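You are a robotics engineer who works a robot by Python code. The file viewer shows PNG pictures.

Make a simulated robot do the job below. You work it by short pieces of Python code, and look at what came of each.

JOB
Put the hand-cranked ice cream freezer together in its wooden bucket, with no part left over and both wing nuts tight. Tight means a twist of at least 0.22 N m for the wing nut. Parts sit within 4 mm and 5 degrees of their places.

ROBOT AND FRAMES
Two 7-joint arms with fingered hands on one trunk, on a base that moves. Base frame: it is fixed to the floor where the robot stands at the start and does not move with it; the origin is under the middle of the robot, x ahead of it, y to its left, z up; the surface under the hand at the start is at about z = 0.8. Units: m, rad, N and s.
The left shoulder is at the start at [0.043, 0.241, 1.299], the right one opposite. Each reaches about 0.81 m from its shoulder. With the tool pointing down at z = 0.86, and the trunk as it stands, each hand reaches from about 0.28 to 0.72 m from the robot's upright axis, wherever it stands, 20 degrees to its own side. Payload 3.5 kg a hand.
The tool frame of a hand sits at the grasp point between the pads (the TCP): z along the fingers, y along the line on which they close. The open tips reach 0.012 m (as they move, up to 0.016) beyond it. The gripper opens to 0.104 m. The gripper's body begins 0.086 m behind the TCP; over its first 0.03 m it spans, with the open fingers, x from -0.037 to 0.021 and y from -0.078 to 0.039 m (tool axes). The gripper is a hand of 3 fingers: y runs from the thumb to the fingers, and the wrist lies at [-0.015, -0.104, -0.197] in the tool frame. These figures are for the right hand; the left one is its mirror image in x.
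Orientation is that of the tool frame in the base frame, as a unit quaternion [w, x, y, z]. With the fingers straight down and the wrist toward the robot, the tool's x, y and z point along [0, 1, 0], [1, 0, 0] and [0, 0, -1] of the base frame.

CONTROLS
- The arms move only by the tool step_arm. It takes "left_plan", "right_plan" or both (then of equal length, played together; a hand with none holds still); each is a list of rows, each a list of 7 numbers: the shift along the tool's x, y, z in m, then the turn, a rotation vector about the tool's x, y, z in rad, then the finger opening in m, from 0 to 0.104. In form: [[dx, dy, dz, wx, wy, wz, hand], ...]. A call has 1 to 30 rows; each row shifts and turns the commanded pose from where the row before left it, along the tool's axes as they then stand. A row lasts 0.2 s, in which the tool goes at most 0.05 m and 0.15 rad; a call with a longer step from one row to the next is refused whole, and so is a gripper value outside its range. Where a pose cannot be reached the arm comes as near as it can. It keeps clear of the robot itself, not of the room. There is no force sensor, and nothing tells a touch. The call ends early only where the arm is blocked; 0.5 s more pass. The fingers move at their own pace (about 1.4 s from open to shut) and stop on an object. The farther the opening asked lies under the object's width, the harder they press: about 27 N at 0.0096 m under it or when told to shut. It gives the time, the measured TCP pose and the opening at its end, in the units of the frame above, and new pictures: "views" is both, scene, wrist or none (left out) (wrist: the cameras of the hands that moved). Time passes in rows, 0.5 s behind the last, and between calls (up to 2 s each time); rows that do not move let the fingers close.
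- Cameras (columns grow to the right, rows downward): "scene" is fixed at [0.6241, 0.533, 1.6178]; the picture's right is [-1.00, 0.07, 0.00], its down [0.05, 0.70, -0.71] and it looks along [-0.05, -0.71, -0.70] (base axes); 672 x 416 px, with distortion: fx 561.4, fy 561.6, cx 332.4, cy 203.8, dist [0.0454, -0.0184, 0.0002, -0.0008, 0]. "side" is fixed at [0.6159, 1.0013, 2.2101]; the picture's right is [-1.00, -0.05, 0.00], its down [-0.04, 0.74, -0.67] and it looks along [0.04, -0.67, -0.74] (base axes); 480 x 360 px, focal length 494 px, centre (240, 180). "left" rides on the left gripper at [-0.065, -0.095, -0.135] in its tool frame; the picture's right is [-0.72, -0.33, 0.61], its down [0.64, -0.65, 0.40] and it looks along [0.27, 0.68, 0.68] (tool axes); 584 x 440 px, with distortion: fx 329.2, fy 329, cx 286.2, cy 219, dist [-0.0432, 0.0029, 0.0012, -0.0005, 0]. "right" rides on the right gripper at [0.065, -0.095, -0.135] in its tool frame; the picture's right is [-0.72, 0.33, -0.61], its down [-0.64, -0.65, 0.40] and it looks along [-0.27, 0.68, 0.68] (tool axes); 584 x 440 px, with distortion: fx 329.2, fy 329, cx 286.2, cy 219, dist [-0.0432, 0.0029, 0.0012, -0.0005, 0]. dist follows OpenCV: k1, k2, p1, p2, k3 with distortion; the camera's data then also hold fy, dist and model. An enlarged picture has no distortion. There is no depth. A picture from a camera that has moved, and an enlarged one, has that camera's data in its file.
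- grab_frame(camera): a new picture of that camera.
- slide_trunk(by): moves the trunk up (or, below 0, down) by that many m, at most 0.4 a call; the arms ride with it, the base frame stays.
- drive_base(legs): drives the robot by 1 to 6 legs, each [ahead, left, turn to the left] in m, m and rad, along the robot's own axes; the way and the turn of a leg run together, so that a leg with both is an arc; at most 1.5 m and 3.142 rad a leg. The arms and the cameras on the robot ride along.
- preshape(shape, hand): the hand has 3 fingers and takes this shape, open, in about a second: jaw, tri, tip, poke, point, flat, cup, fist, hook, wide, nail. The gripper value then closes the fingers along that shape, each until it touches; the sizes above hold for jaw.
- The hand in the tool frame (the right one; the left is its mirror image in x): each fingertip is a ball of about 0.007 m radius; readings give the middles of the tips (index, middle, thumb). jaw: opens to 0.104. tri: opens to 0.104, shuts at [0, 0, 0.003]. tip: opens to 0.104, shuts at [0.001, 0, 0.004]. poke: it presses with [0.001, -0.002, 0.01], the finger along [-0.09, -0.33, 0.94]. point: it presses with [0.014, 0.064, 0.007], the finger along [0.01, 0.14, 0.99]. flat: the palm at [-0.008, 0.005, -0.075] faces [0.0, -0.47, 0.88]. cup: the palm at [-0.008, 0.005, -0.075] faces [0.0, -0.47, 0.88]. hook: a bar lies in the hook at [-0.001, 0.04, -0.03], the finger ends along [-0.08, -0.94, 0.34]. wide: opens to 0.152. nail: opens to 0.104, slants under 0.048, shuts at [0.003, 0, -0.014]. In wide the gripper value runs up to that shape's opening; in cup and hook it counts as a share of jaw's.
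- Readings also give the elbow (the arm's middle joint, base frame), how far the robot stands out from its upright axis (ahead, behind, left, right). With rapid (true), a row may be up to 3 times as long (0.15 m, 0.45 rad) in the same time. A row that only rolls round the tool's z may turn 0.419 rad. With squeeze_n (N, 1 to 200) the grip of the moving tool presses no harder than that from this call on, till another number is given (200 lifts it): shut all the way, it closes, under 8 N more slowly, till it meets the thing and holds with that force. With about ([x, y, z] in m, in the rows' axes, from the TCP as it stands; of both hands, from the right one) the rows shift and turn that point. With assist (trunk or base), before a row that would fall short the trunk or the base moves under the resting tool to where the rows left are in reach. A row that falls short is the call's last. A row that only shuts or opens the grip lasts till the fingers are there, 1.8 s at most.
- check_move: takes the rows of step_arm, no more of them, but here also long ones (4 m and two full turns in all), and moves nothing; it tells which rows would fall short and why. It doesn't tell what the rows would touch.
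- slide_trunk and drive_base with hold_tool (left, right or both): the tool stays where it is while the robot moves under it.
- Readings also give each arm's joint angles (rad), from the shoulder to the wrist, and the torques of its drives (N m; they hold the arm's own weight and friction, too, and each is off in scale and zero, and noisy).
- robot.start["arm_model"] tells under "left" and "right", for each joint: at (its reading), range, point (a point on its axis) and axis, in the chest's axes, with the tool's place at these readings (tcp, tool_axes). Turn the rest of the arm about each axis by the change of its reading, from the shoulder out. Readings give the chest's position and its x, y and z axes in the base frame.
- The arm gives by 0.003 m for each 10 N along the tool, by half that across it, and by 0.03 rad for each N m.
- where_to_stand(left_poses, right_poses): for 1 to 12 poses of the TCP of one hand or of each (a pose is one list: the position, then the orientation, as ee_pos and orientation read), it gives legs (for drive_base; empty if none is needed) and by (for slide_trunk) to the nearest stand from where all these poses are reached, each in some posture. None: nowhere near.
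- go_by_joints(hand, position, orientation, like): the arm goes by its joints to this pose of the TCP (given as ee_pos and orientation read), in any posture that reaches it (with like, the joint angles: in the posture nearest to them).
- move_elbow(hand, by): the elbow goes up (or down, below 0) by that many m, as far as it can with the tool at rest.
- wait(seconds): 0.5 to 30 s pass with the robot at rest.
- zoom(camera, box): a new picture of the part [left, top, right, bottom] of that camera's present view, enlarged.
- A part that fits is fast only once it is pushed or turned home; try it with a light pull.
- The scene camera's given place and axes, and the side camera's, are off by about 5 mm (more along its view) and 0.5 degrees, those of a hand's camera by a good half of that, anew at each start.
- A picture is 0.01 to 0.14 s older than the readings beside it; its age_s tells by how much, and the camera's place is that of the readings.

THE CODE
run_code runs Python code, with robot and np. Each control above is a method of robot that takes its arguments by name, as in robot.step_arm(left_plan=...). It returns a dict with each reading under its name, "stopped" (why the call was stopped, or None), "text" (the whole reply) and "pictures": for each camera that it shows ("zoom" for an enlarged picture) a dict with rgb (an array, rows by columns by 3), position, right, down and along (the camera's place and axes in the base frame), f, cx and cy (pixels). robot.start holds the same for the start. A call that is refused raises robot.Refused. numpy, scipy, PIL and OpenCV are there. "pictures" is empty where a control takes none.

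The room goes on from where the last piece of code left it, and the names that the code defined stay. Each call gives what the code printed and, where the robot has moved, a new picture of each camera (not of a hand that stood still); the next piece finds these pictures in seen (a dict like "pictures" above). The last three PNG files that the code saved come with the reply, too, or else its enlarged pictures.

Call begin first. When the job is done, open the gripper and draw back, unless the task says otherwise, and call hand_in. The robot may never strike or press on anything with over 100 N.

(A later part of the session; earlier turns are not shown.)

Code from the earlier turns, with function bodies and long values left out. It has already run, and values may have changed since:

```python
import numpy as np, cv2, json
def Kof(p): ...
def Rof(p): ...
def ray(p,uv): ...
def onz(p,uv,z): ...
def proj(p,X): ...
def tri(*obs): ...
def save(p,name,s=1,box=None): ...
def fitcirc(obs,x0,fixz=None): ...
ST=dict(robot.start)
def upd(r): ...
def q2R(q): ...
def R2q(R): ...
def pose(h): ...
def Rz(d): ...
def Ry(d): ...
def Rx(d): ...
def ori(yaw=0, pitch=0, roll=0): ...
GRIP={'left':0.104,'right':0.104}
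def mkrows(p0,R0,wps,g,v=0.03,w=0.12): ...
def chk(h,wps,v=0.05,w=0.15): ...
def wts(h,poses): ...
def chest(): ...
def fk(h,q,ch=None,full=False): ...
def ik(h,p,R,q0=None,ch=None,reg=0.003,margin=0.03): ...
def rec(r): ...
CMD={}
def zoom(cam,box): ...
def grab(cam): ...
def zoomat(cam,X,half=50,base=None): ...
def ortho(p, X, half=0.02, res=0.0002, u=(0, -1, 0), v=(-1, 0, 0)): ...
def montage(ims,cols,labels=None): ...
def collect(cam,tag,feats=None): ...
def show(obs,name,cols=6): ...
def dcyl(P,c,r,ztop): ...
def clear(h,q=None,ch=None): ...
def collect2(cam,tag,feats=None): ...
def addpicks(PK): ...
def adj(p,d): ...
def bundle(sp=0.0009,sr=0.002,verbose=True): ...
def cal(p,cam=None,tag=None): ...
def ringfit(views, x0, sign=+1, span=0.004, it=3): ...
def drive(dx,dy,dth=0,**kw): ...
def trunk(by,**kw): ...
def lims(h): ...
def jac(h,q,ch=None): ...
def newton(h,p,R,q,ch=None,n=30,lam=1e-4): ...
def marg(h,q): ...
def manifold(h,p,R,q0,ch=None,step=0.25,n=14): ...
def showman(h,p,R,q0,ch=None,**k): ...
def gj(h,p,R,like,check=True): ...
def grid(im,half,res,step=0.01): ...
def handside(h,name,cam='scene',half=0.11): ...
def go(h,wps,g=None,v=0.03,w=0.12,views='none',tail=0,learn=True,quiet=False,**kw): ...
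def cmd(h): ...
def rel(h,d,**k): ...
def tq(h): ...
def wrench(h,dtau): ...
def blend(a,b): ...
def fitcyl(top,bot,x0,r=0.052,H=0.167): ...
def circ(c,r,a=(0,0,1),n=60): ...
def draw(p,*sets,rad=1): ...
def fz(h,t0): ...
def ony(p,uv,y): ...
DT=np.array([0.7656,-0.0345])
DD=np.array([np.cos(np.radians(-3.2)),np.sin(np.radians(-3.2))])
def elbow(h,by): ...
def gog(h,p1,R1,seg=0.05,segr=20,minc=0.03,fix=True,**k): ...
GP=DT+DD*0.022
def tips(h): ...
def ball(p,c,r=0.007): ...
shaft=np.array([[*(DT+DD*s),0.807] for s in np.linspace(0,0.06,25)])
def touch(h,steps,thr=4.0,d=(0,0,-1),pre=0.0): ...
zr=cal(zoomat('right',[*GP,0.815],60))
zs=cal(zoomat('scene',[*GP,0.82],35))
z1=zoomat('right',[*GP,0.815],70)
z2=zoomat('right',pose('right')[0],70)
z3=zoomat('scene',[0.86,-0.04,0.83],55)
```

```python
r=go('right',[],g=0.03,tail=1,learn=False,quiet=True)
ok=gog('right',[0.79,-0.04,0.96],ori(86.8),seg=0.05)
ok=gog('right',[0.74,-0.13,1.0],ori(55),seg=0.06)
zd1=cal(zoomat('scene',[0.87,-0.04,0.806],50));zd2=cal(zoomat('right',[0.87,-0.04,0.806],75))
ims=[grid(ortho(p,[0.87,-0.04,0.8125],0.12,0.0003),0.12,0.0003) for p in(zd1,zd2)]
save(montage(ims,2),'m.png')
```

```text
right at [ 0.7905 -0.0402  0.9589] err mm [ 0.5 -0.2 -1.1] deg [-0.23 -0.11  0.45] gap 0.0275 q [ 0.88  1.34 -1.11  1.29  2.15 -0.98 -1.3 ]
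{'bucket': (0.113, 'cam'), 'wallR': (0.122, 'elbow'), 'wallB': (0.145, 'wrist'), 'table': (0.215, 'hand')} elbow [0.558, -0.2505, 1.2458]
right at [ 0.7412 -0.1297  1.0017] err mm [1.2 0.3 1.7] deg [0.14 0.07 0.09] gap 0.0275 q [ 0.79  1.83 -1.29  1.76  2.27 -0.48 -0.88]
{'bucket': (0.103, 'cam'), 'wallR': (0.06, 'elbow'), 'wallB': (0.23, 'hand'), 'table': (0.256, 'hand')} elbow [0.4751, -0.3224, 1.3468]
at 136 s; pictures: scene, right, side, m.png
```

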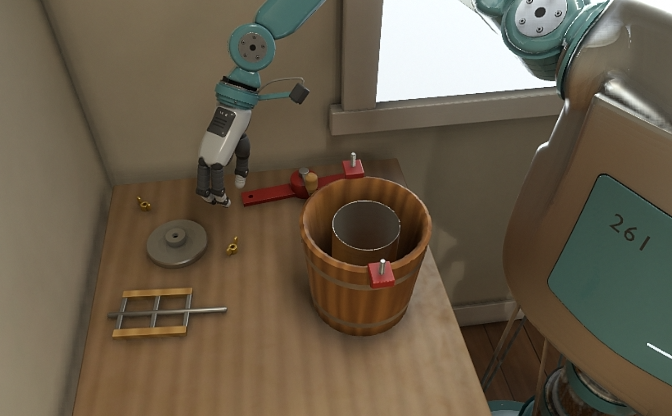

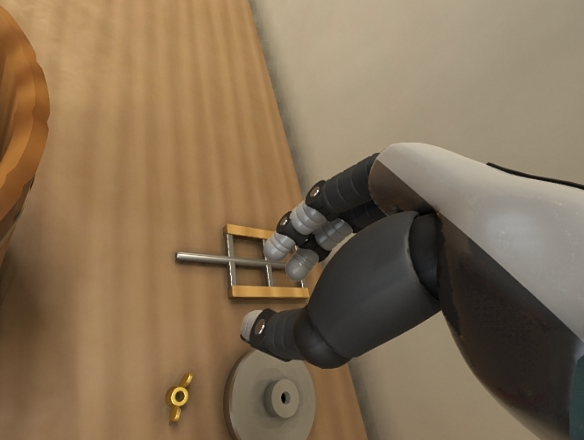

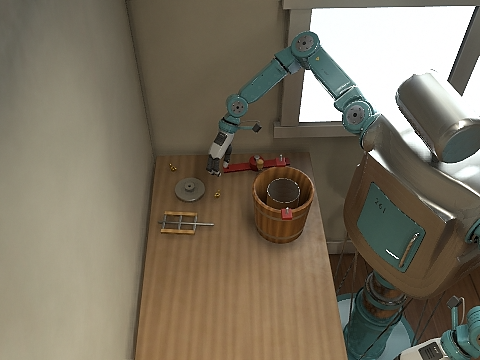

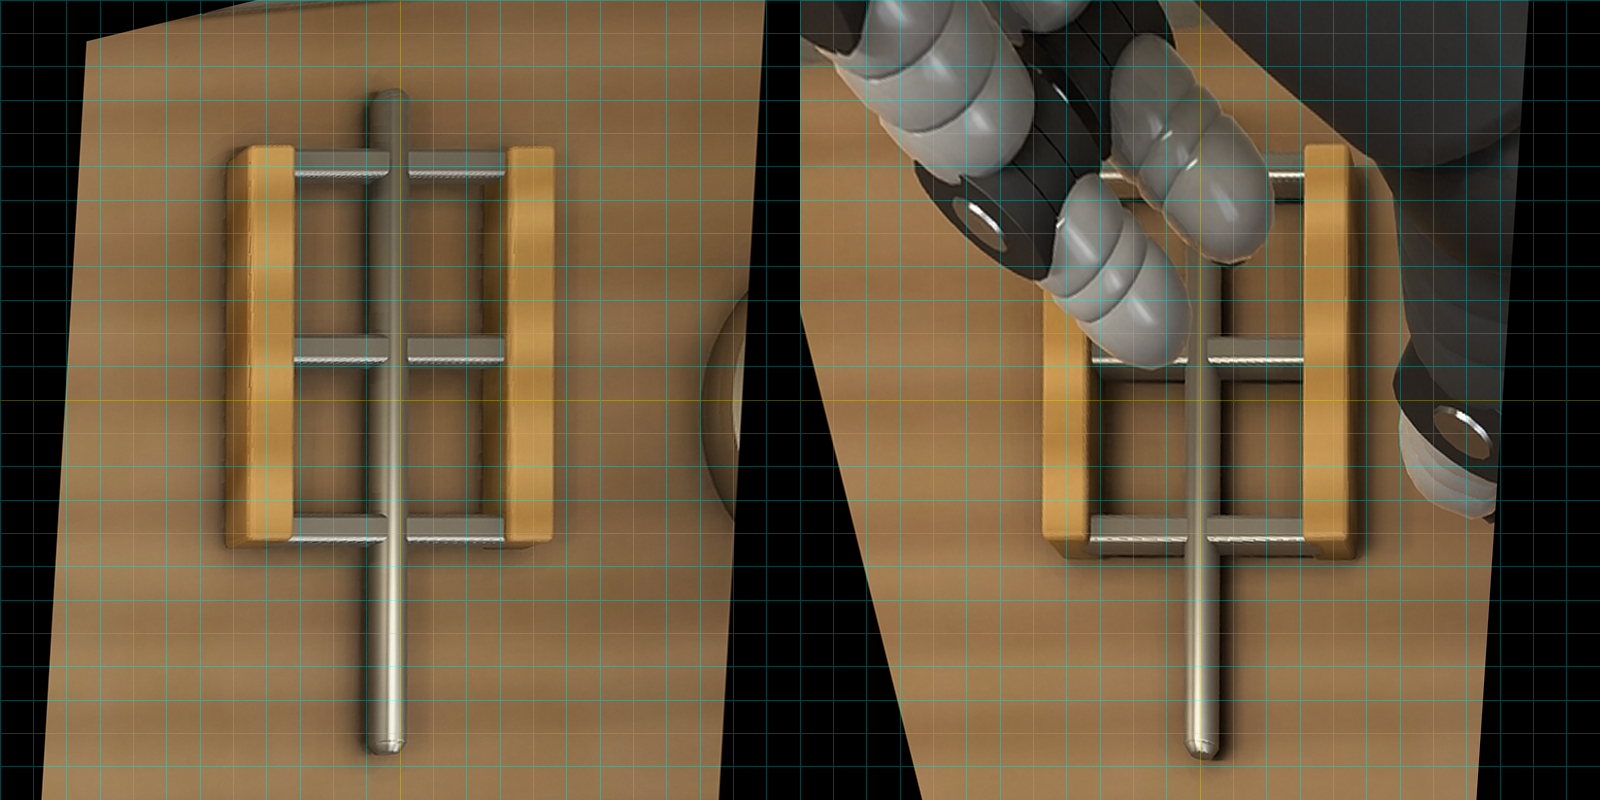

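```python
drive(0,0,15)
x,y,th=ST['robot x, y, heading']
drive(0.175-x,0.105-y)
BP=np.array([0.860,-0.0012])
print(chk('right',[([*BP,0.95],ori(89.6)),([*BP,0.813],ori(89.6))]))
showman('right',[*BP,0.813],ori(89.6),[0.8,1.0,-1.1,0.8,2.2,-0.9,-1.5],step=0.35,n=4)
def glass(yaw):
    z=np.array([np.cos(np.radians(yaw)),np.sin(np.radians(yaw)),0]);x=np.array([0,0,1.]);return np.array([x,np.cross(z,x),z]).T
print(ST['right_joint angles'])
for yw in(80,100,120):
    print(yw);showman('right',[0.58,0.38,0.98],glass(yw),[0.8,0.5,-0.5,1.5,0.5,-0.3,0],step=0.6,n=3)
```

```text
base [0.1551, 0.1165, 0.869] R [0.784, 0.0296, 1.0014] L [0.1471, 0.5829, 1.1131] {'bucket': (0.126, 'cam'), 'wallR': (0.148, 'elbow'), 'wallB': (0.17, 'hand'), 'table': (0.256, 'hand')}
base [0.1746, 0.102, 0.868] R [0.8028, 0.0181, 1.0017] L [0.1668, 0.5723, 1.1123] {'bucket': (0.136, 'cam'), 'wallR': (0.134, 'elbow'), 'wallB': (0.152, 'hand'), 'table': (0.258, 'hand')}
every row is in reach
right fingertips at the last pose, as now bent (base frame): [[0.853, 0.02, 0.809], [0.871, 0.02, 0.809], [0.861, -0.025, 0.81]]
[ 0.39  0.86  0.04  0.52  1.54 -1.24 -1.74] (0.49, 4) elb [ 0.62 -0.1   1.13] wall 0.259 bucket (0.054, 'elbow')
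[ 0.4   0.92 -0.2   0.52  1.78 -1.18 -1.75] (0.49, 4) elb [ 0.62 -0.11  1.14] wall 0.259 bucket (0.059, 'elbow')
[ 0.43  0.98 -0.45  0.52  2.01 -1.12 -1.77] (0.49, 4) elb [ 0.63 -0.11  1.14] wall 0.257 bucket (0.067, 'elbow')
[ 0.49  1.02 -0.7   0.52  2.23 -1.07 -1.8 ] (0.49, 4) elb [ 0.63 -0.11  1.15] wall 0.255 bucket (0.076, 'elbow')
[ 0.56  1.05 -0.96  0.52  2.45 -1.03 -1.85] (0.42, 5) elb [ 0.64 -0.11  1.16] wall 0.256 bucket (0.085, 'elbow')
[ 0.64  1.08 -1.22  0.52  2.66 -1.   -1.9 ] (0.21, 5) elb [ 0.64 -0.11  1.17] wall 0.258 bucket (0.094, 'elbow')
[ 0.74  1.09 -1.48  0.52  2.86 -0.98 -1.95] (0.0, 5) elb [ 0.65 -0.1   1.17] wall 0.259 bucket (0.099, 'fore')
[ 0.83  1.08 -1.74  0.52  3.07 -0.98 -2.01] (-0.21, 5) elb [ 0.65 -0.1   1.18] wall 0.259 bucket (0.103, 'fore')
[0.794, 1.833, -1.29, 1.761, 2.267, -0.476, -0.88]
80
[-0.27 -0.48  0.08  1.79 -0.73  0.18  1.88] (-0.07, 2) elb [0.24 0.02 1.04] wall 0.379 bucket (0.091, 'fore')
[-0.27 -0.41  0.02  1.78 -0.29  0.14  1.48] (-0.01, 2) elb [0.25 0.01 1.03] wall 0.379 bucket (0.088, 'fore')
[-0.27 -0.36 -0.03  1.78  0.15  0.14  1.08] (0.05, 2) elb [ 0.26 -0.    1.03] wall 0.379 bucket (0.081, 'fore')
[-0.27 -0.3  -0.08  1.79  0.59  0.16  0.68] (0.1, 2) elb [ 0.27 -0.01  1.02] wall 0.379 bucket (0.073, 'fore')
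[-0.26 -0.2  -0.16  1.79  1.02  0.24  0.32] (0.2, 2) elb [ 0.3  -0.03  1.01] wall 0.365 bucket (0.057, 'elbow')
[-0.21 -0.02 -0.32  1.79  1.38  0.43  0.1 ] (0.38, 2) elb [ 0.34 -0.05  1.  ] wall 0.337 bucket (0.01, 'elbow')
[-0.09  0.23 -0.58  1.79  1.63  0.72  0.06] (0.63, 2) elb [ 0.41 -0.07  1.  ] wall 0.312 bucket (-0.061, 'elbow')
100
[-0.19  0.12 -0.2   1.8  -0.3   0.04  1.94] (0.52, 2) elb [ 0.38 -0.08  1.  ] wall 0.31 bucket (-0.034, 'fore')
[-0.18  0.14 -0.21  1.8   0.13  0.04  1.52] (0.54, 2) elb [ 0.38 -0.08  1.  ] wall 0.308 bucket (-0.037, 'fore')
[-0.18  0.16 -0.23  1.8   0.56  0.05  1.11] (0.56, 2) elb [ 0.39 -0.08  1.01] wall 0.305 bucket (-0.041, 'fore')
[-0.17  0.19 -0.26  1.8   0.99  0.07  0.7 ] (0.59, 2) elb [ 0.4  -0.08  1.01] wall 0.301 bucket (-0.047, 'fore')
[-0.14  0.29 -0.35  1.8   1.4   0.18  0.37] (0.69, 2) elb [ 0.42 -0.09  1.01] wall 0.289 bucket (-0.061, 'elbow')
[-0.05  0.46 -0.56  1.8   1.6   0.39  0.32] (0.71, 4) elb [ 0.47 -0.1   1.02] wall 0.276 bucket (-0.055, 'fore')
[ 0.17  0.67 -0.91  1.8   1.76  0.68  0.38] (0.71, 4) elb [ 0.54 -0.1   1.05] wall 0.278 bucket (-0.072, 'fore')
120
[ 0.04  0.56 -0.48  1.67 -0.08  0.21  2.13] (0.84, 4) elb [ 0.51 -0.1   1.04] wall 0.274 bucket (-0.05, 'fore')
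[ 0.09  0.63 -0.58  1.67  0.36  0.22  1.75] (0.84, 4) elb [ 0.53 -0.1   1.05] wall 0.271 bucket (-0.046, 'fore')
[ 0.16  0.7  -0.72  1.67  0.79  0.28  1.4 ] (0.84, 4) elb [ 0.55 -0.1   1.06] wall 0.27 bucket (-0.04, 'fore')
[ 0.3   0.8  -0.96  1.67  1.15  0.41  1.14] (0.84, 4) elb [ 0.58 -0.1   1.09] wall 0.275 bucket (-0.027, 'fore')
[ 0.55  0.87 -1.31  1.67  1.41  0.59  1.03] (0.84, 4) elb [ 0.62 -0.08  1.12] wall 0.29 bucket (-0.008, 'fore')
[ 0.85  0.88 -1.73  1.67  1.6   0.8   1.01] (0.83, 3) elb [ 0.65 -0.05  1.15] wall 0.318 bucket (0.014, 'fore')
[ 1.14  0.8  -2.16  1.67  1.77  1.02  1.04] (0.41, 3) elb [ 0.66 -0.    1.18] wall 0.36 bucket (0.027, 'fore')
at 138 s; pictures: scene, right, left, side
```

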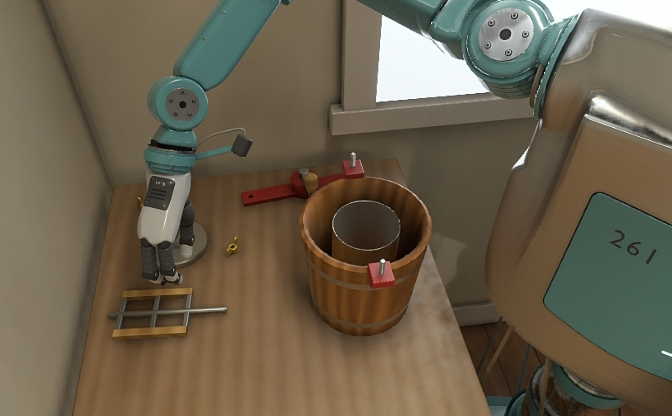

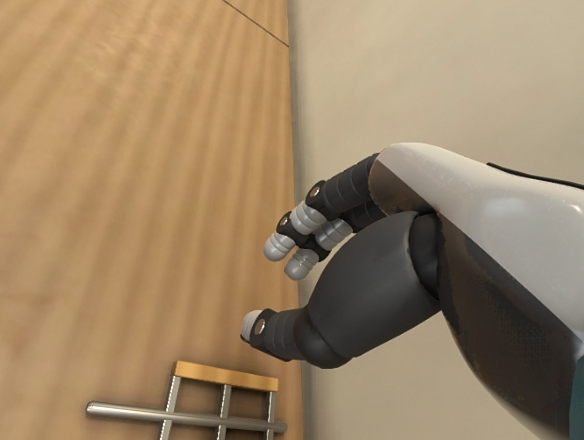

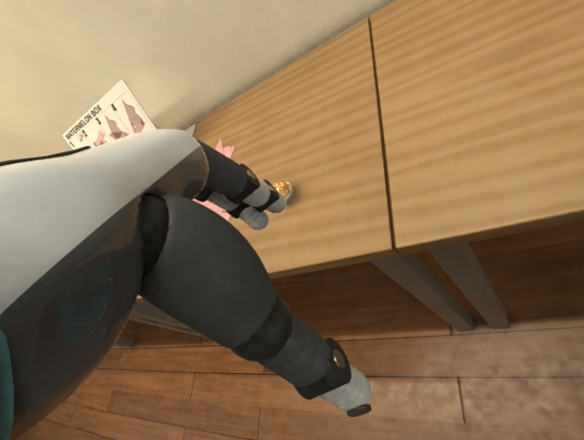

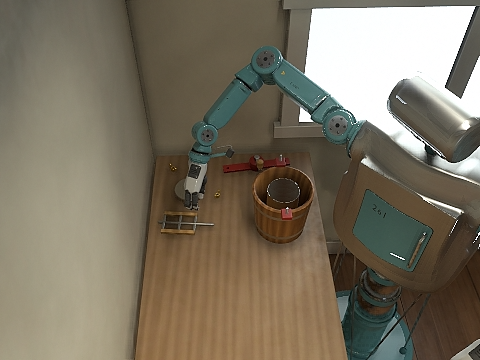

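```python
r=go('right',[],g=0.024,tail=1,learn=False,quiet=True)
ok=gog('right',[*BP,0.93],ori(89.6),seg=0.05)
if ok: ok=gog('right',[*BP,0.828],ori(89.6),seg=0.035,v=0.015)
blade=np.array([[x,BP[1]+dy,0.812] for x in np.linspace(0.8274,0.90,20) for dy in(-0.0068,0.0068)])
zr=cal(zoomat('right',[*BP,0.815],70));zs=cal(zoomat('scene',[*BP,0.82],35))
save(montage([draw(p,blade,np.vstack([ball(p,c) for c in tips('right')])) for p in(zr,zs)],2),'v.png');print(ST['right_fingertips'])
```

```text
right at [ 0.8617 -0.004   0.9311] err mm [ 1.7 -2.8  1.1] deg [0.12 0.23 0.17] gap 0.0249 q [ 0.89  1.48 -1.4   1.09  2.58 -0.91 -1.61]
{'bucket': (0.151, 'cam'), 'wallR': (0.187, 'elbow'), 'wallB': (0.066, 'wrist'), 'table': (0.187, 'hand')} elbow [0.6443, -0.1809, 1.2648]
right at [ 0.8607 -0.0029  0.8291] err mm [ 0.7 -1.7  1.1] deg [-0.11 -0.11  0.06] gap 0.0249 q [ 0.65  1.18 -1.26  0.69  2.68 -0.94 -1.85]
{'bucket': (0.107, 'elbow'), 'wallR': (0.236, 'elbow'), 'wallB': (0.068, 'wrist'), 'table': (0.085, 'hand')} elbow [0.6464, -0.1277, 1.1894]
[[0.0086, 0.0187, 0.0044], [-0.0095, 0.0189, 0.0034], [-0.0007, -0.0192, 0.0033]]
at 144 s; pictures: scene, right, side, v.png
```

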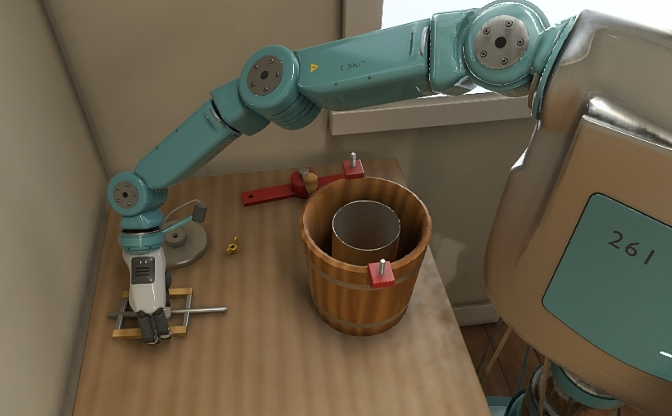

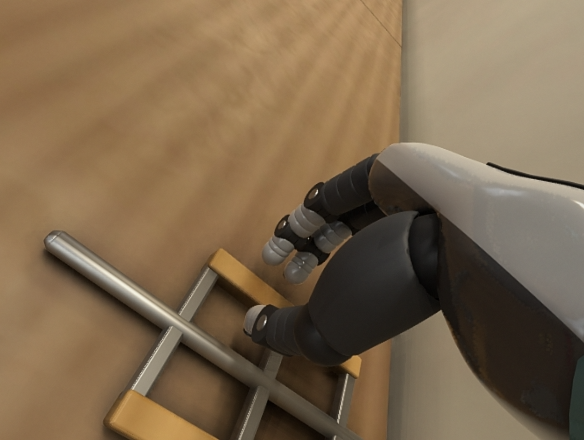

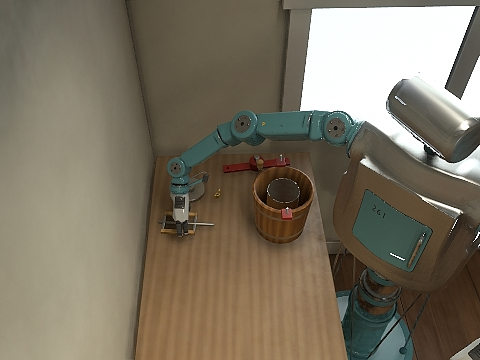

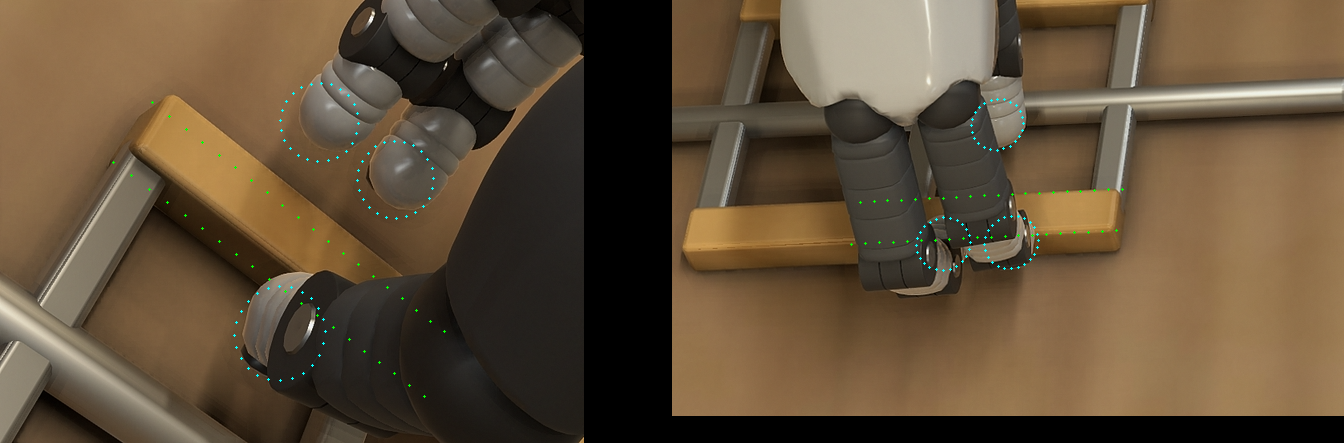

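```python
r=rel('right',[0,0.002,-0.008],learn=False,v=0.004)
touch('right',[0.003,0.002,0.002,0.002,0.002,0.002],3.0);print(ST['right_fingertips'],clear('right'))
zr=cal(zoomat('right',[*BP,0.815],70));zs=cal(zoomat('scene',[*BP,0.82],35))
save(montage([draw(p,blade,np.vstack([ball(p,c) for c in tips('right')])) for p in(zr,zs)],2),'v.png')
```

```text
right at [ 0.8614 -0.0001  0.8192] err mm [ 1.3 -0.6 -1. ] deg [-0.09 -0.21  0.05] gap 0.0249 q [ 0.61  1.13 -1.16  0.62  2.6  -0.96 -1.85]
[0.8601 0.0005 0.8172] [0.8611 0.002  0.8167] [-0.6 -0.6  1.8] 0.0249
[0.8601 0.0005 0.8152] [0.861  0.0001 0.8148] [ 0.6 -0.   0.1] 0.0249
[0.8601 0.0005 0.8132] [ 0.86   -0.0003  0.8115] [-0.4 -0.6  1.5] 0.0249
[0.8601 0.0005 0.8112] [0.861  0.0018 0.8121] [-0.4 -0.9  3.4] 0.025
[[0.0088, 0.0177, 0.004], [-0.0095, 0.0189, 0.0034], [-0.0007, -0.0192, 0.0033]] {'bucket': (0.088, 'elbow'), 'wallR': (0.254, 'elbow'), 'wallB': (0.067, 'wrist'), 'table': (0.067, 'hand')}
at 147 s; pictures: scene, right, side, v.png
```

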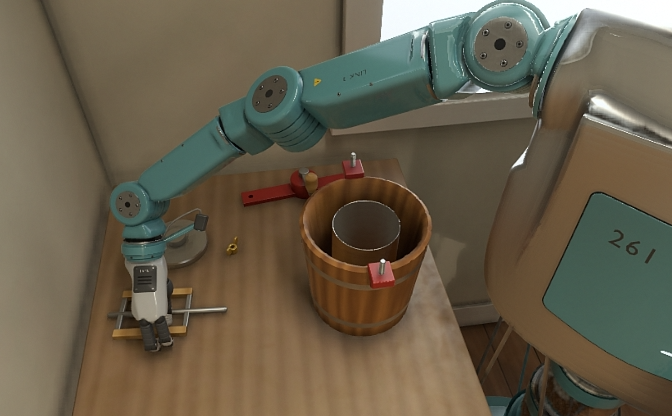

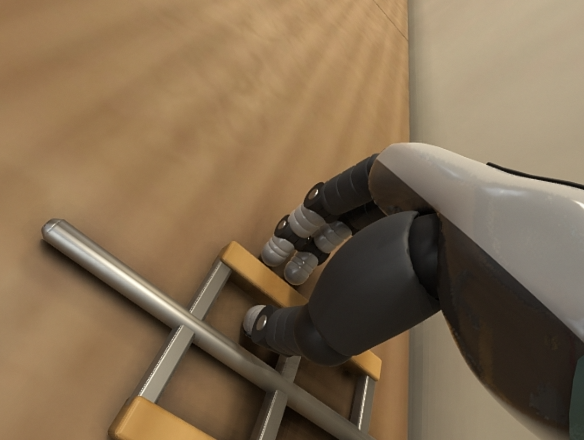

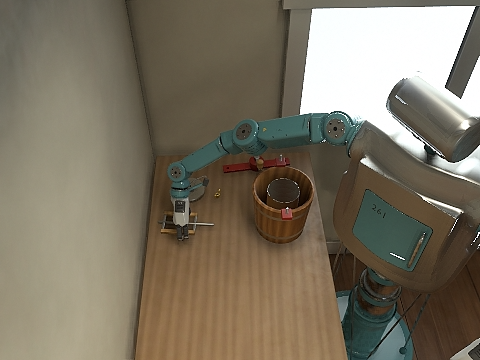

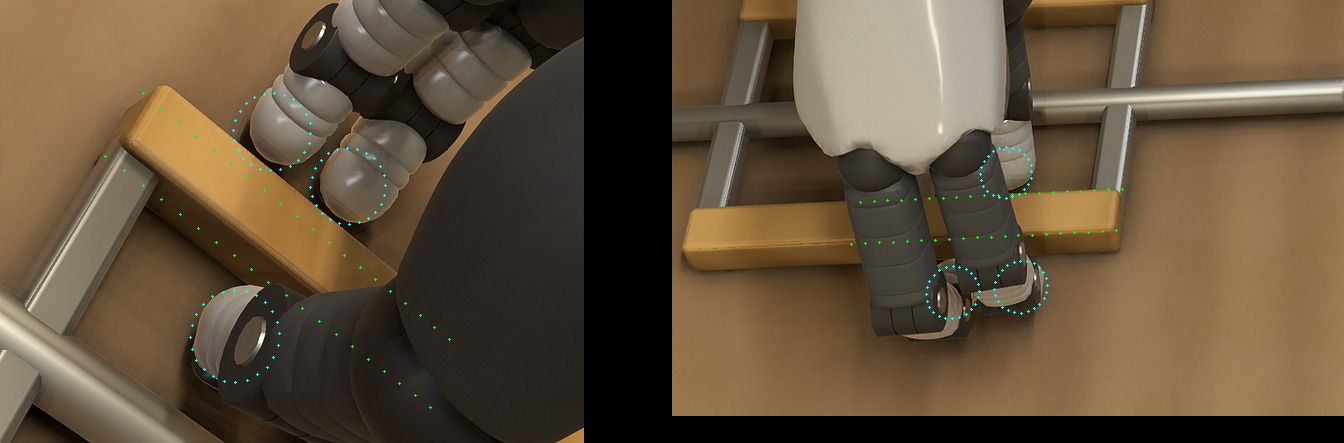

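```python
r=rel('right',[0,0,-0.001],learn=False,quiet=True)
r=go('right',[],g=0.0,tail=3,learn=False,squeeze_n=16);print(ST['right_fingertips'])
a0=grab('right')
r=rel('right',[0,0,0.012],v=0.006,learn=False);print(ST['right_fingertips'])
a1=grab('right');z3=zoomat('scene',[0.86,-0.04,0.83],55)
save(montage([blend(a0,a1)[180:440,20:400],z3['rgb']],2),'v.png',1.3)
```

```text
right at [0.8606 0.     0.8121] err mm [ 0.5 -0.5  1.9] deg [-0.44 -0.2   0.04] gap 0.007 q [ 0.58  1.08 -1.05  0.56  2.52 -1.   -1.85]
[[0.0086, 0.0099, 0.0037], [-0.0093, 0.0111, 0.0034], [0.0003, -0.0164, 0.0045]]
right at [0.8594 0.0009 0.8202] err mm [-0.7  0.4 -2. ] deg [ 0.02 -0.21  0.05] gap 0.0088 q [ 0.56  1.13 -1.04  0.64  2.52 -0.97 -1.82]
[[0.0091, 0.0092, 0.0029], [-0.0094, 0.0099, 0.003], [-0.0003, -0.0141, 0.003]]
at 150 s; pictures: scene, right, side, v.png
```

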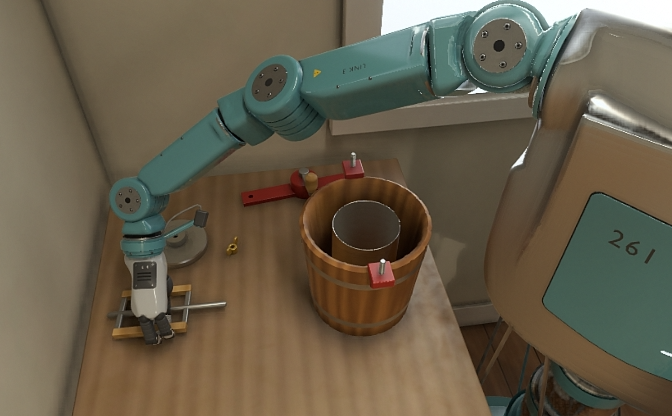

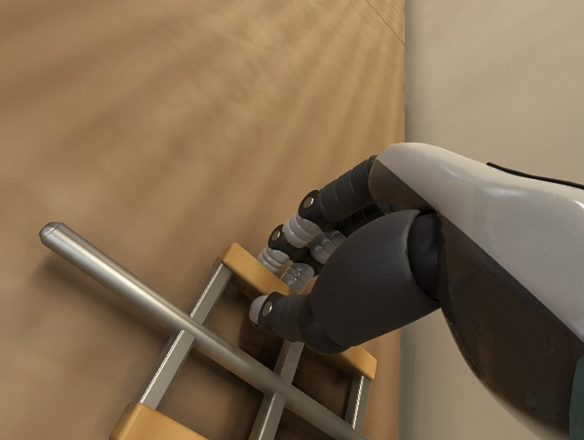

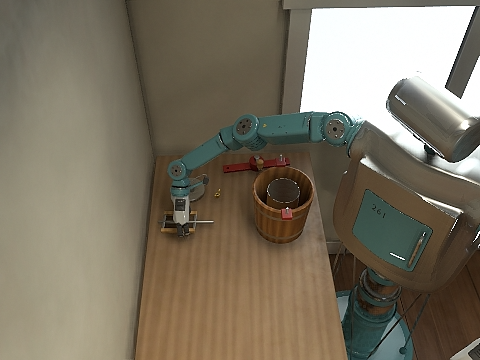

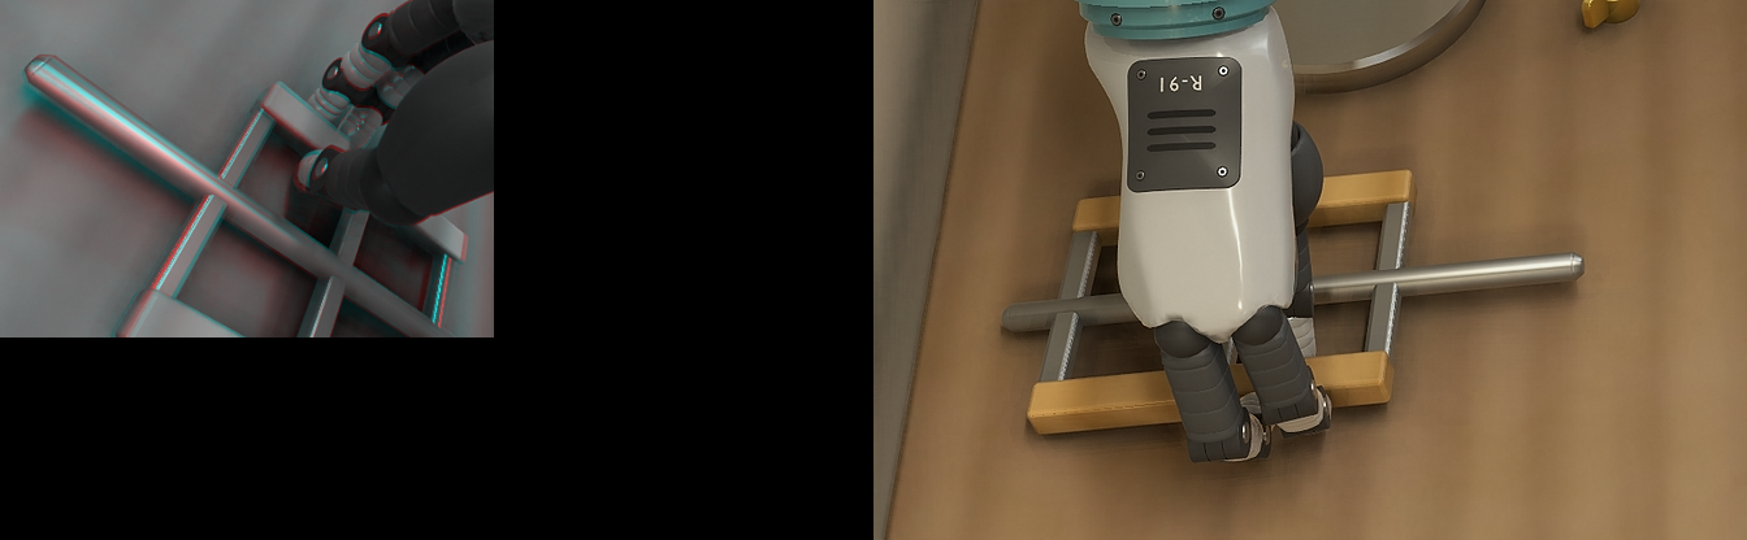

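```python
r=rel('right',[0,0,0.008],v=0.008,learn=False,quiet=True)
a1=grab('right')
r=go('right',[],tail=22,learn=False);print(ST['right_fingertips'])
a2=grab('right');z3=zoomat('scene',[0.86,-0.04,0.83],55)
save(montage([blend(a0,a2)[180:440,20:400],blend(a1,a2)[180:440,20:400]],2),'v.png',2)
```

```text
right at [0.8614 0.0003 0.8288] err mm [ 1.3 -0.2 -1.4] deg [ 0.14 -0.21  0.05] gap 0.0082 q [ 0.55  1.16 -1.04  0.69  2.52 -0.96 -1.8 ]
[[0.0091, 0.0092, 0.0029], [-0.0076, 0.01, 0.0034], [0.0005, -0.0137, 0.0029]]
at 155 s; pictures: scene, right, side, v.png
```

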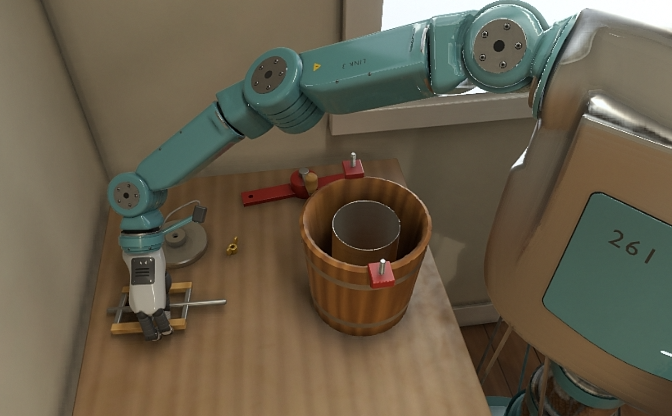

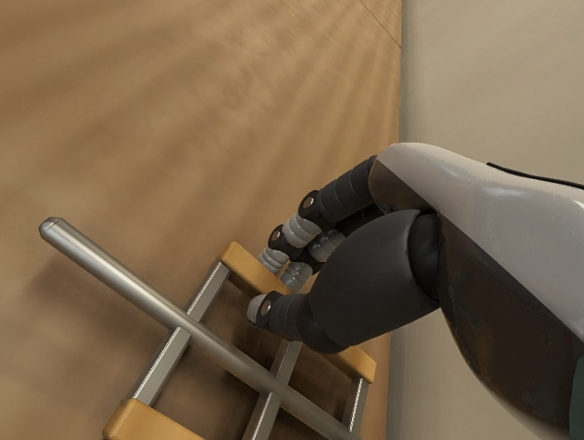

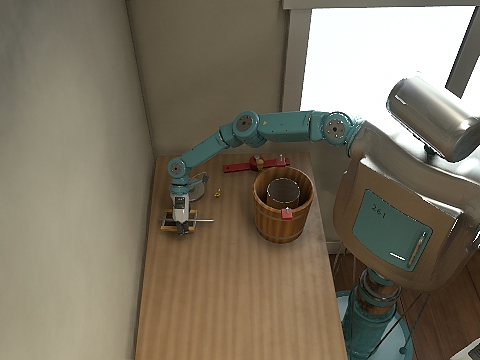

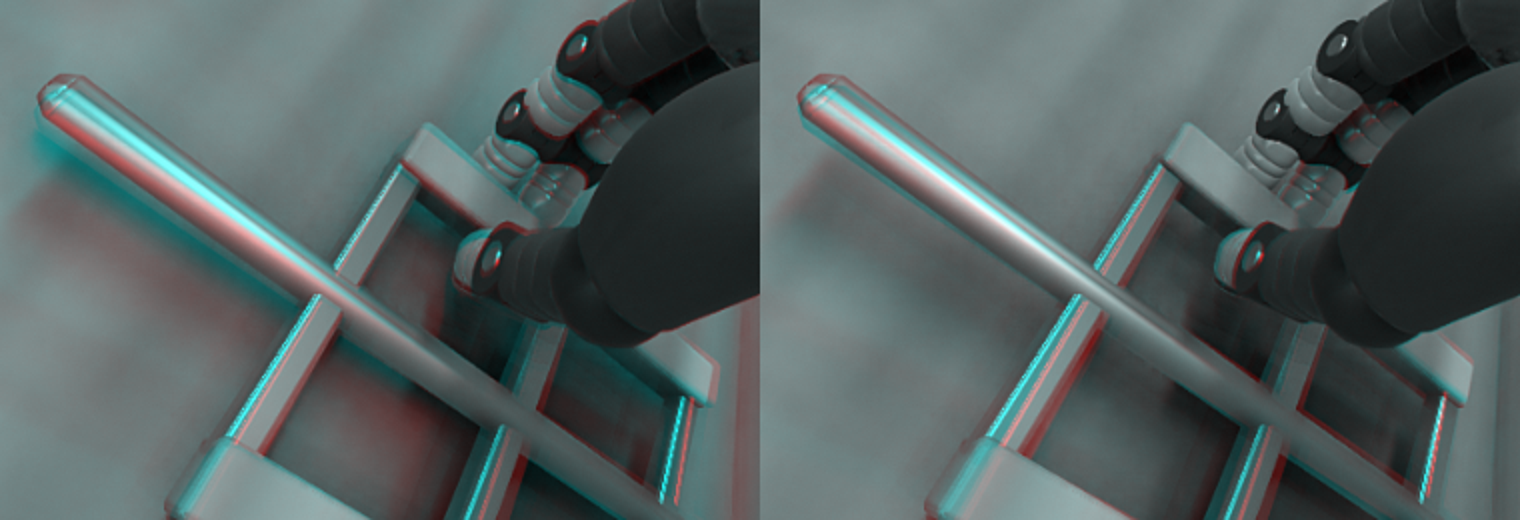

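```python
r=go('right',[([0.855,0.005,0.86],ori(89.6)),([0.79,0.12,0.92],ori(89.6))],v=0.025,learn=False)
trunk(0.17)
HP=np.array([0.60,0.38,1.15])
t=chk('right',[(HP,glass(100))]);print(t)
if 'every row is in reach' in t and ST['right_finger_gap']>0.004:
    r=go('right',[(HP,glass(100))],v=0.03,w=0.11,learn=False);print(clear('right'),ST['right_elbow'],ST['right_fingertips'])
a3=grab('right')
```

```text
right at [0.7876 0.1219 0.9173] err mm [-2.4  1.9 -2.7] deg [-0.12 -0.34 -0.06] gap 0.0082 q [ 0.66  1.42 -1.09  1.55  2.04 -0.6  -0.99]
chest [0.1795, 0.1051, 1.4723] [0.6472, 0.7622, -0.0097] [-0.566, 0.188] R [0.7907, 0.1207, 1.0876] L [0.1674, 0.5721, 1.2832] [0.46, 0.24, 0.61, 0.6]
every row is in reach
right fingertips at the last pose, as now bent (base frame): [[0.608, 0.386, 1.159], [0.608, 0.386, 1.142], [0.586, 0.382, 1.151]]
right at [0.5995 0.3802 1.1507] err mm [-0.5  0.2  0.7] deg [-0.63  0.   -0.31] gap 0.0087 q [-0.14  0.15 -0.19  1.73  2.22 -0.02 -0.53]
{'bucket': (0.067, 'fore'), 'wallR': (0.311, 'elbow'), 'wallB': (0.328, 'hand'), 'table': (0.276, 'wrist')} [0.3938, -0.0754, 1.171] [[0.0091, 0.0092, 0.0029], [-0.0085, 0.0091, 0.0026], [-0.0006, -0.0139, 0.0035]]
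at 164 s; pictures: scene, right, left, side
```

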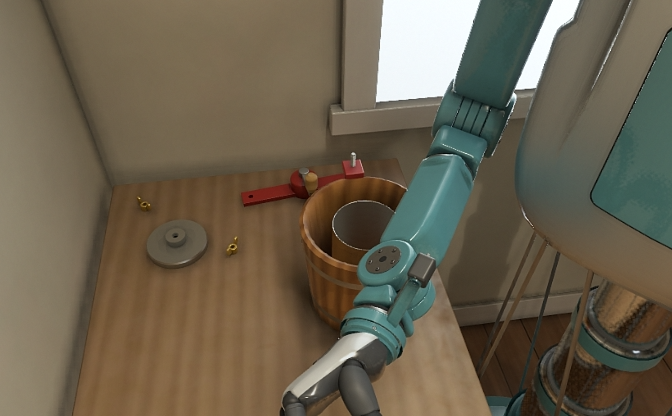

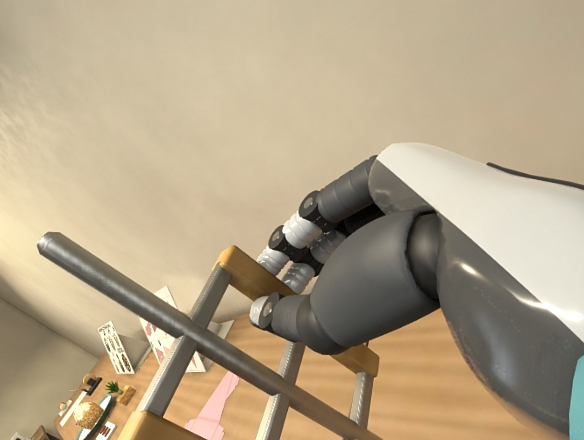

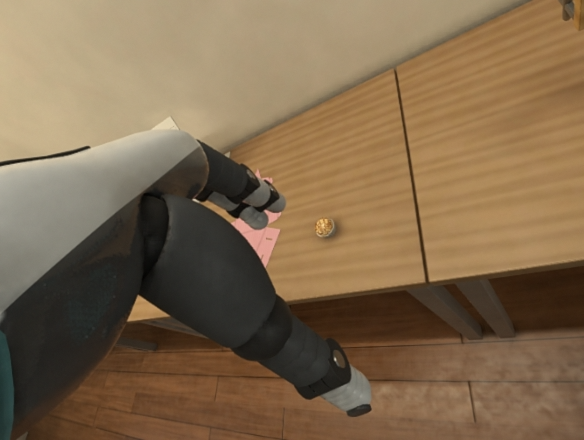

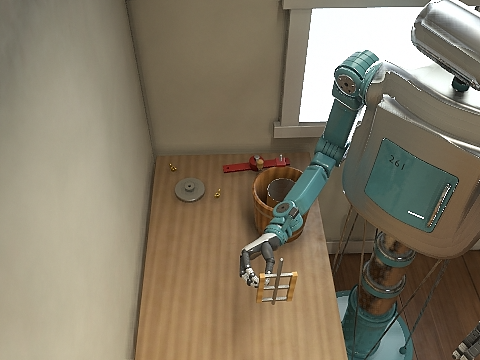

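```python
r=rec(robot.preshape(shape='tri',hand='left'));GRIP['left']=0.04
wps=[([0.40,0.50,1.33],ori(30)),([0.558,0.381,1.30],ori(10))]
t=chk('left',wps);print(t)
if 'every row is in reach' in t:
    r=go('left',wps,g=0.04,v=0.04,w=0.14);print(ST['left_elbow'],ST['left_fingertips'])
TIP=np.array([0.558,0.381,1.246])
zl=grab('left');zr=grab('right');zd=zoomat('side',[0.558,0.381,1.19],42)
save(montage([zl['rgb'],zr['rgb'],zd['rgb']],3),'v.png')
```

```text
every row is in reach
left fingertips at the last pose, as now bent (base frame): [[0.616, 0.384, 1.296], [0.614, 0.401, 1.295], [0.5, 0.372, 1.297]]
left at [0.5614 0.3831 1.2978] err mm [ 3.4  2.1 -2.2] deg [-0.09  0.07  0.23] gap 0.0402 q [ 1.25 -0.01 -1.09  1.52  0.79 -1.48  0.6 ]
[0.2174, 0.4768, 1.389] [[-0.0081, 0.0271, 0.0038], [0.0078, 0.0281, 0.0037], [0.0002, -0.0273, 0.0024]]
at 168 s; pictures: scene, left, side, v.png
```

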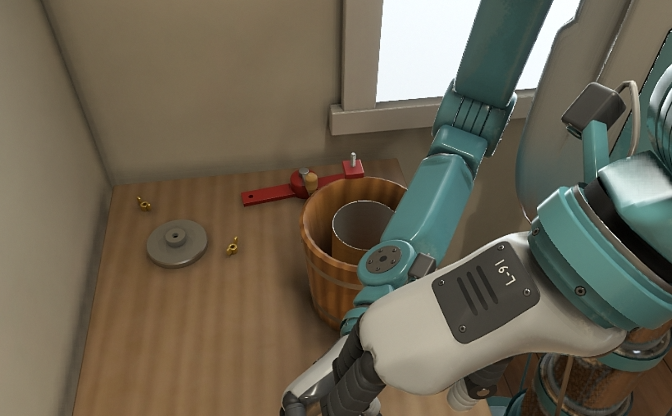

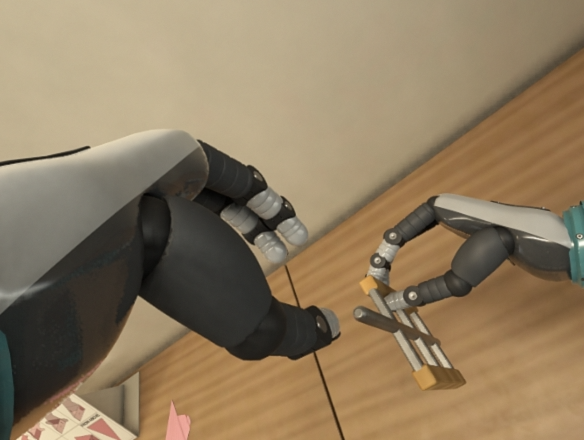

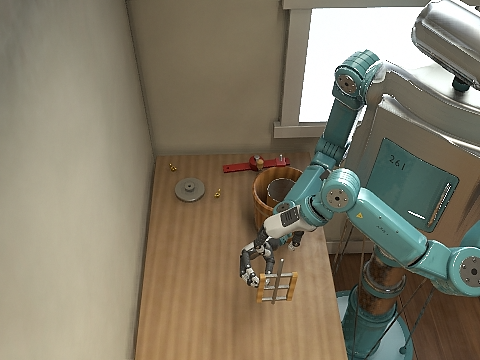

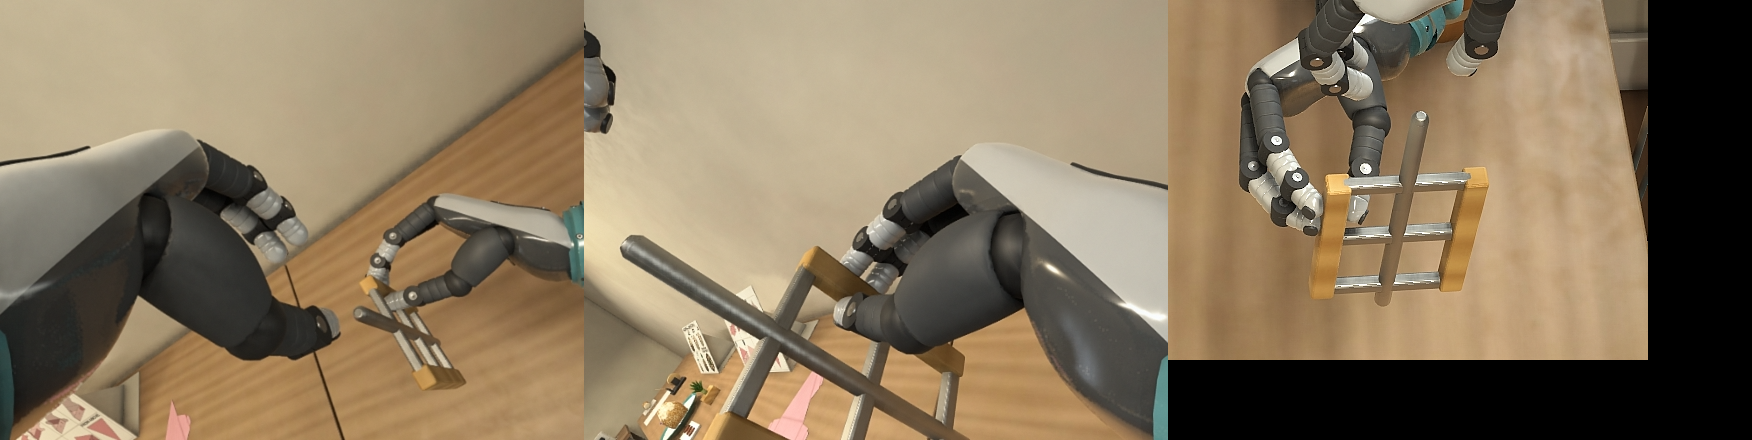

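```python
L,R_,D_=cal(zl),cal(zr),cal(zd)
print('tip',tri((L,(358,314)),(R_,(627-584,243)),(D_,(1421-1168,116))))
print('tip LD',tri((L,(358,314)),(D_,(1421-1168,116))),'LR',tri((L,(358,314)),(R_,(627-584,243))))
print('top cross',tri((L,(395,328)),(R_,(780-584,337)),(D_,(1408-1168,184))))
print('mid cross',tri((R_,(864-584,392)),(D_,(1397-1168,235))))
print(pose('left')[0],cmd('left')[0])
```

```text
tip (array([0.5527, 0.3779, 1.2438]), array([0.0006, 0.0009, 0.001 ]))
tip LD (array([0.5522, 0.3779, 1.2452]), array([0., 0.])) LR (array([0.5532, 0.3787, 1.2432]), array([0.0002, 0.0002]))
top cross (array([0.5563, 0.3787, 1.1746]), array([0.0016, 0.0016, 0.0017]))
mid cross (array([0.5583, 0.3799, 1.1223]), array([0., 0.]))
[0.5614 0.3831 1.2978] [0.5597 0.3821 1.2989]
at 168 s; pictures: none, as the robot has not moved
```

```python
G=np.array([0.5535,0.3784,1.2225])
r=go('left',[([G[0]-0.001,G[1],1.265],ori(10))],v=0.015)
r=go('left',[(G,ori(10))],v=0.012);print(ST['left_fingertips'])
zl=zoomat('left',G,70);zr=zoomat('right',G,90);zd=zoomat('side',G,30)
sh=np.array([np.array([0.5528,0.378,1.244])+s*np.array([0.045,0.016,-1]) for s in np.linspace(0,0.07,20)])
save(montage([draw(p,sh,np.vstack([ball(p,c) for c in tips('left')])) for p in(cal(zl),cal(zr),cal(zd))],3),'v.png')
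```

```text
left at [0.5522 0.376  1.2653] err mm [-0.3 -2.4  0.3] deg [-0.16 -0.01 -0.34] gap 0.0402 q [ 1.19  0.03 -1.15  1.58  0.76 -1.44  0.64]
left at [0.5508 0.3791 1.2229] err mm [-2.7  0.7  0.4] deg [-0.16 -0.01  0.23] gap 0.0402 q [ 1.12  0.05 -1.19  1.57  0.7  -1.37  0.64]
[[-0.0081, 0.0271, 0.0038], [0.0078, 0.0281, 0.0037], [0.0002, -0.0273, 0.0024]]
at 171 s; pictures: scene, left, side, v.png
```

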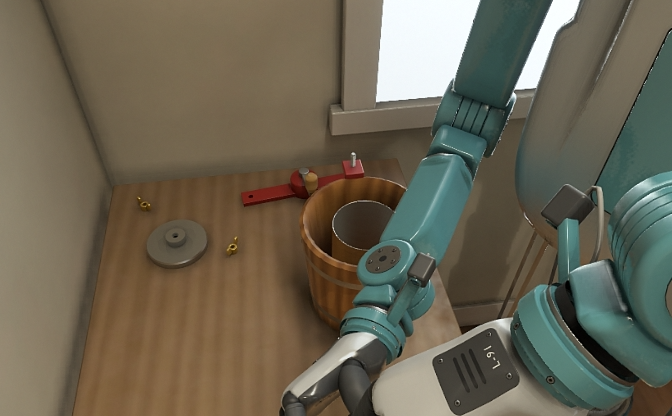

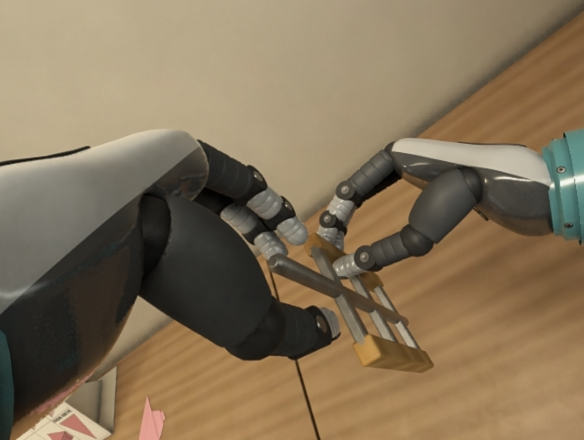

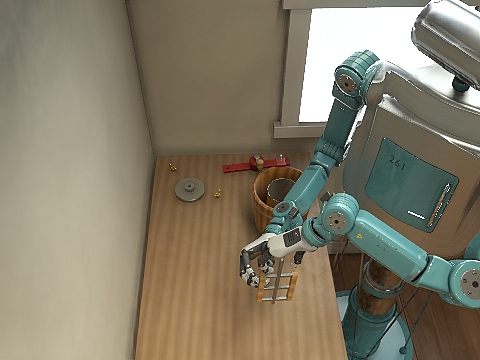

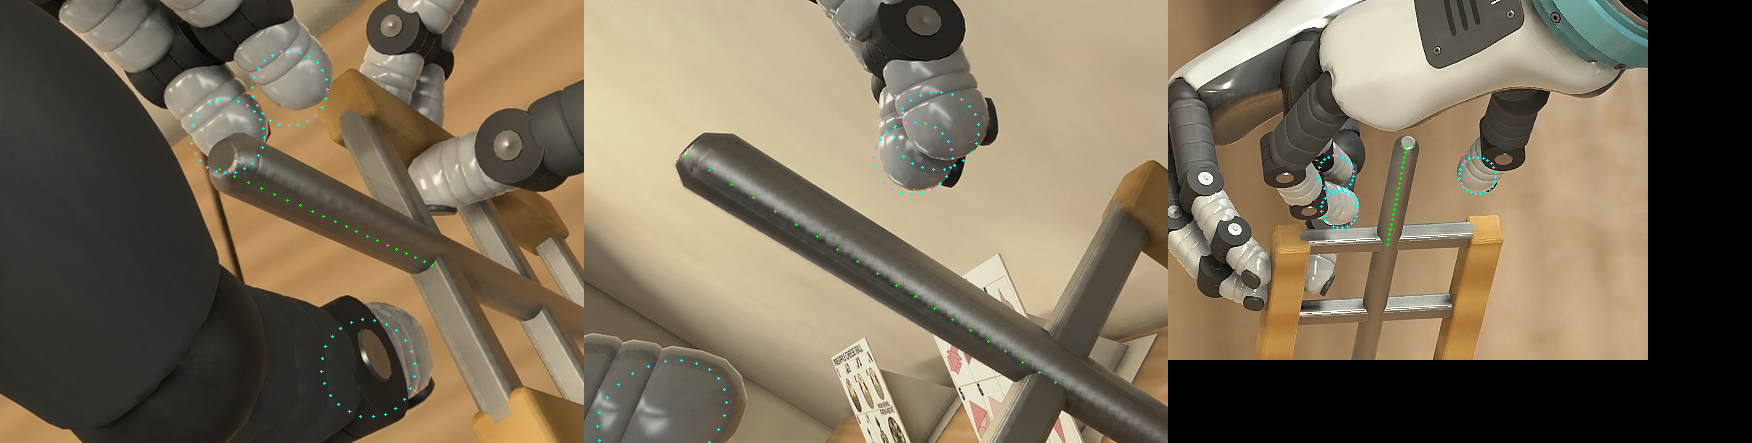

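```python
r=go('left',[],g=0.016,tail=1,learn=False,squeeze_n=16)
r=go('left',[],g=0.0,tail=3,learn=False,squeeze_n=16);print(ST['left_fingertips'],ST['right_finger_gap'])
zl=zoomat('left',G,70);zr=zoomat('right',G,90);zd=zoomat('side',G,30)
save(montage([p['rgb'] for p in(zl,zr,zd)],3),'v.png')
```

```text
left at [0.5506 0.3793 1.223 ] err mm [-2.2  0.7  0.4] deg [-0.12 -0.01  0.17] gap 0.0149 q [ 1.12  0.05 -1.19  1.57  0.7  -1.37  0.64]
left at [0.5503 0.3795 1.2233] err mm [-2.5  0.9  0.7] deg [-0.05  0.08  0.17] gap 0.0006 q [ 1.12  0.05 -1.19  1.57  0.7  -1.37  0.64]
[[-0.0077, 0.004, 0.0031], [0.0097, 0.0021, 0.0008], [-0.0004, -0.0011, -0.0001]] 0.0083
at 174 s; pictures: scene, left, side, v.png
```

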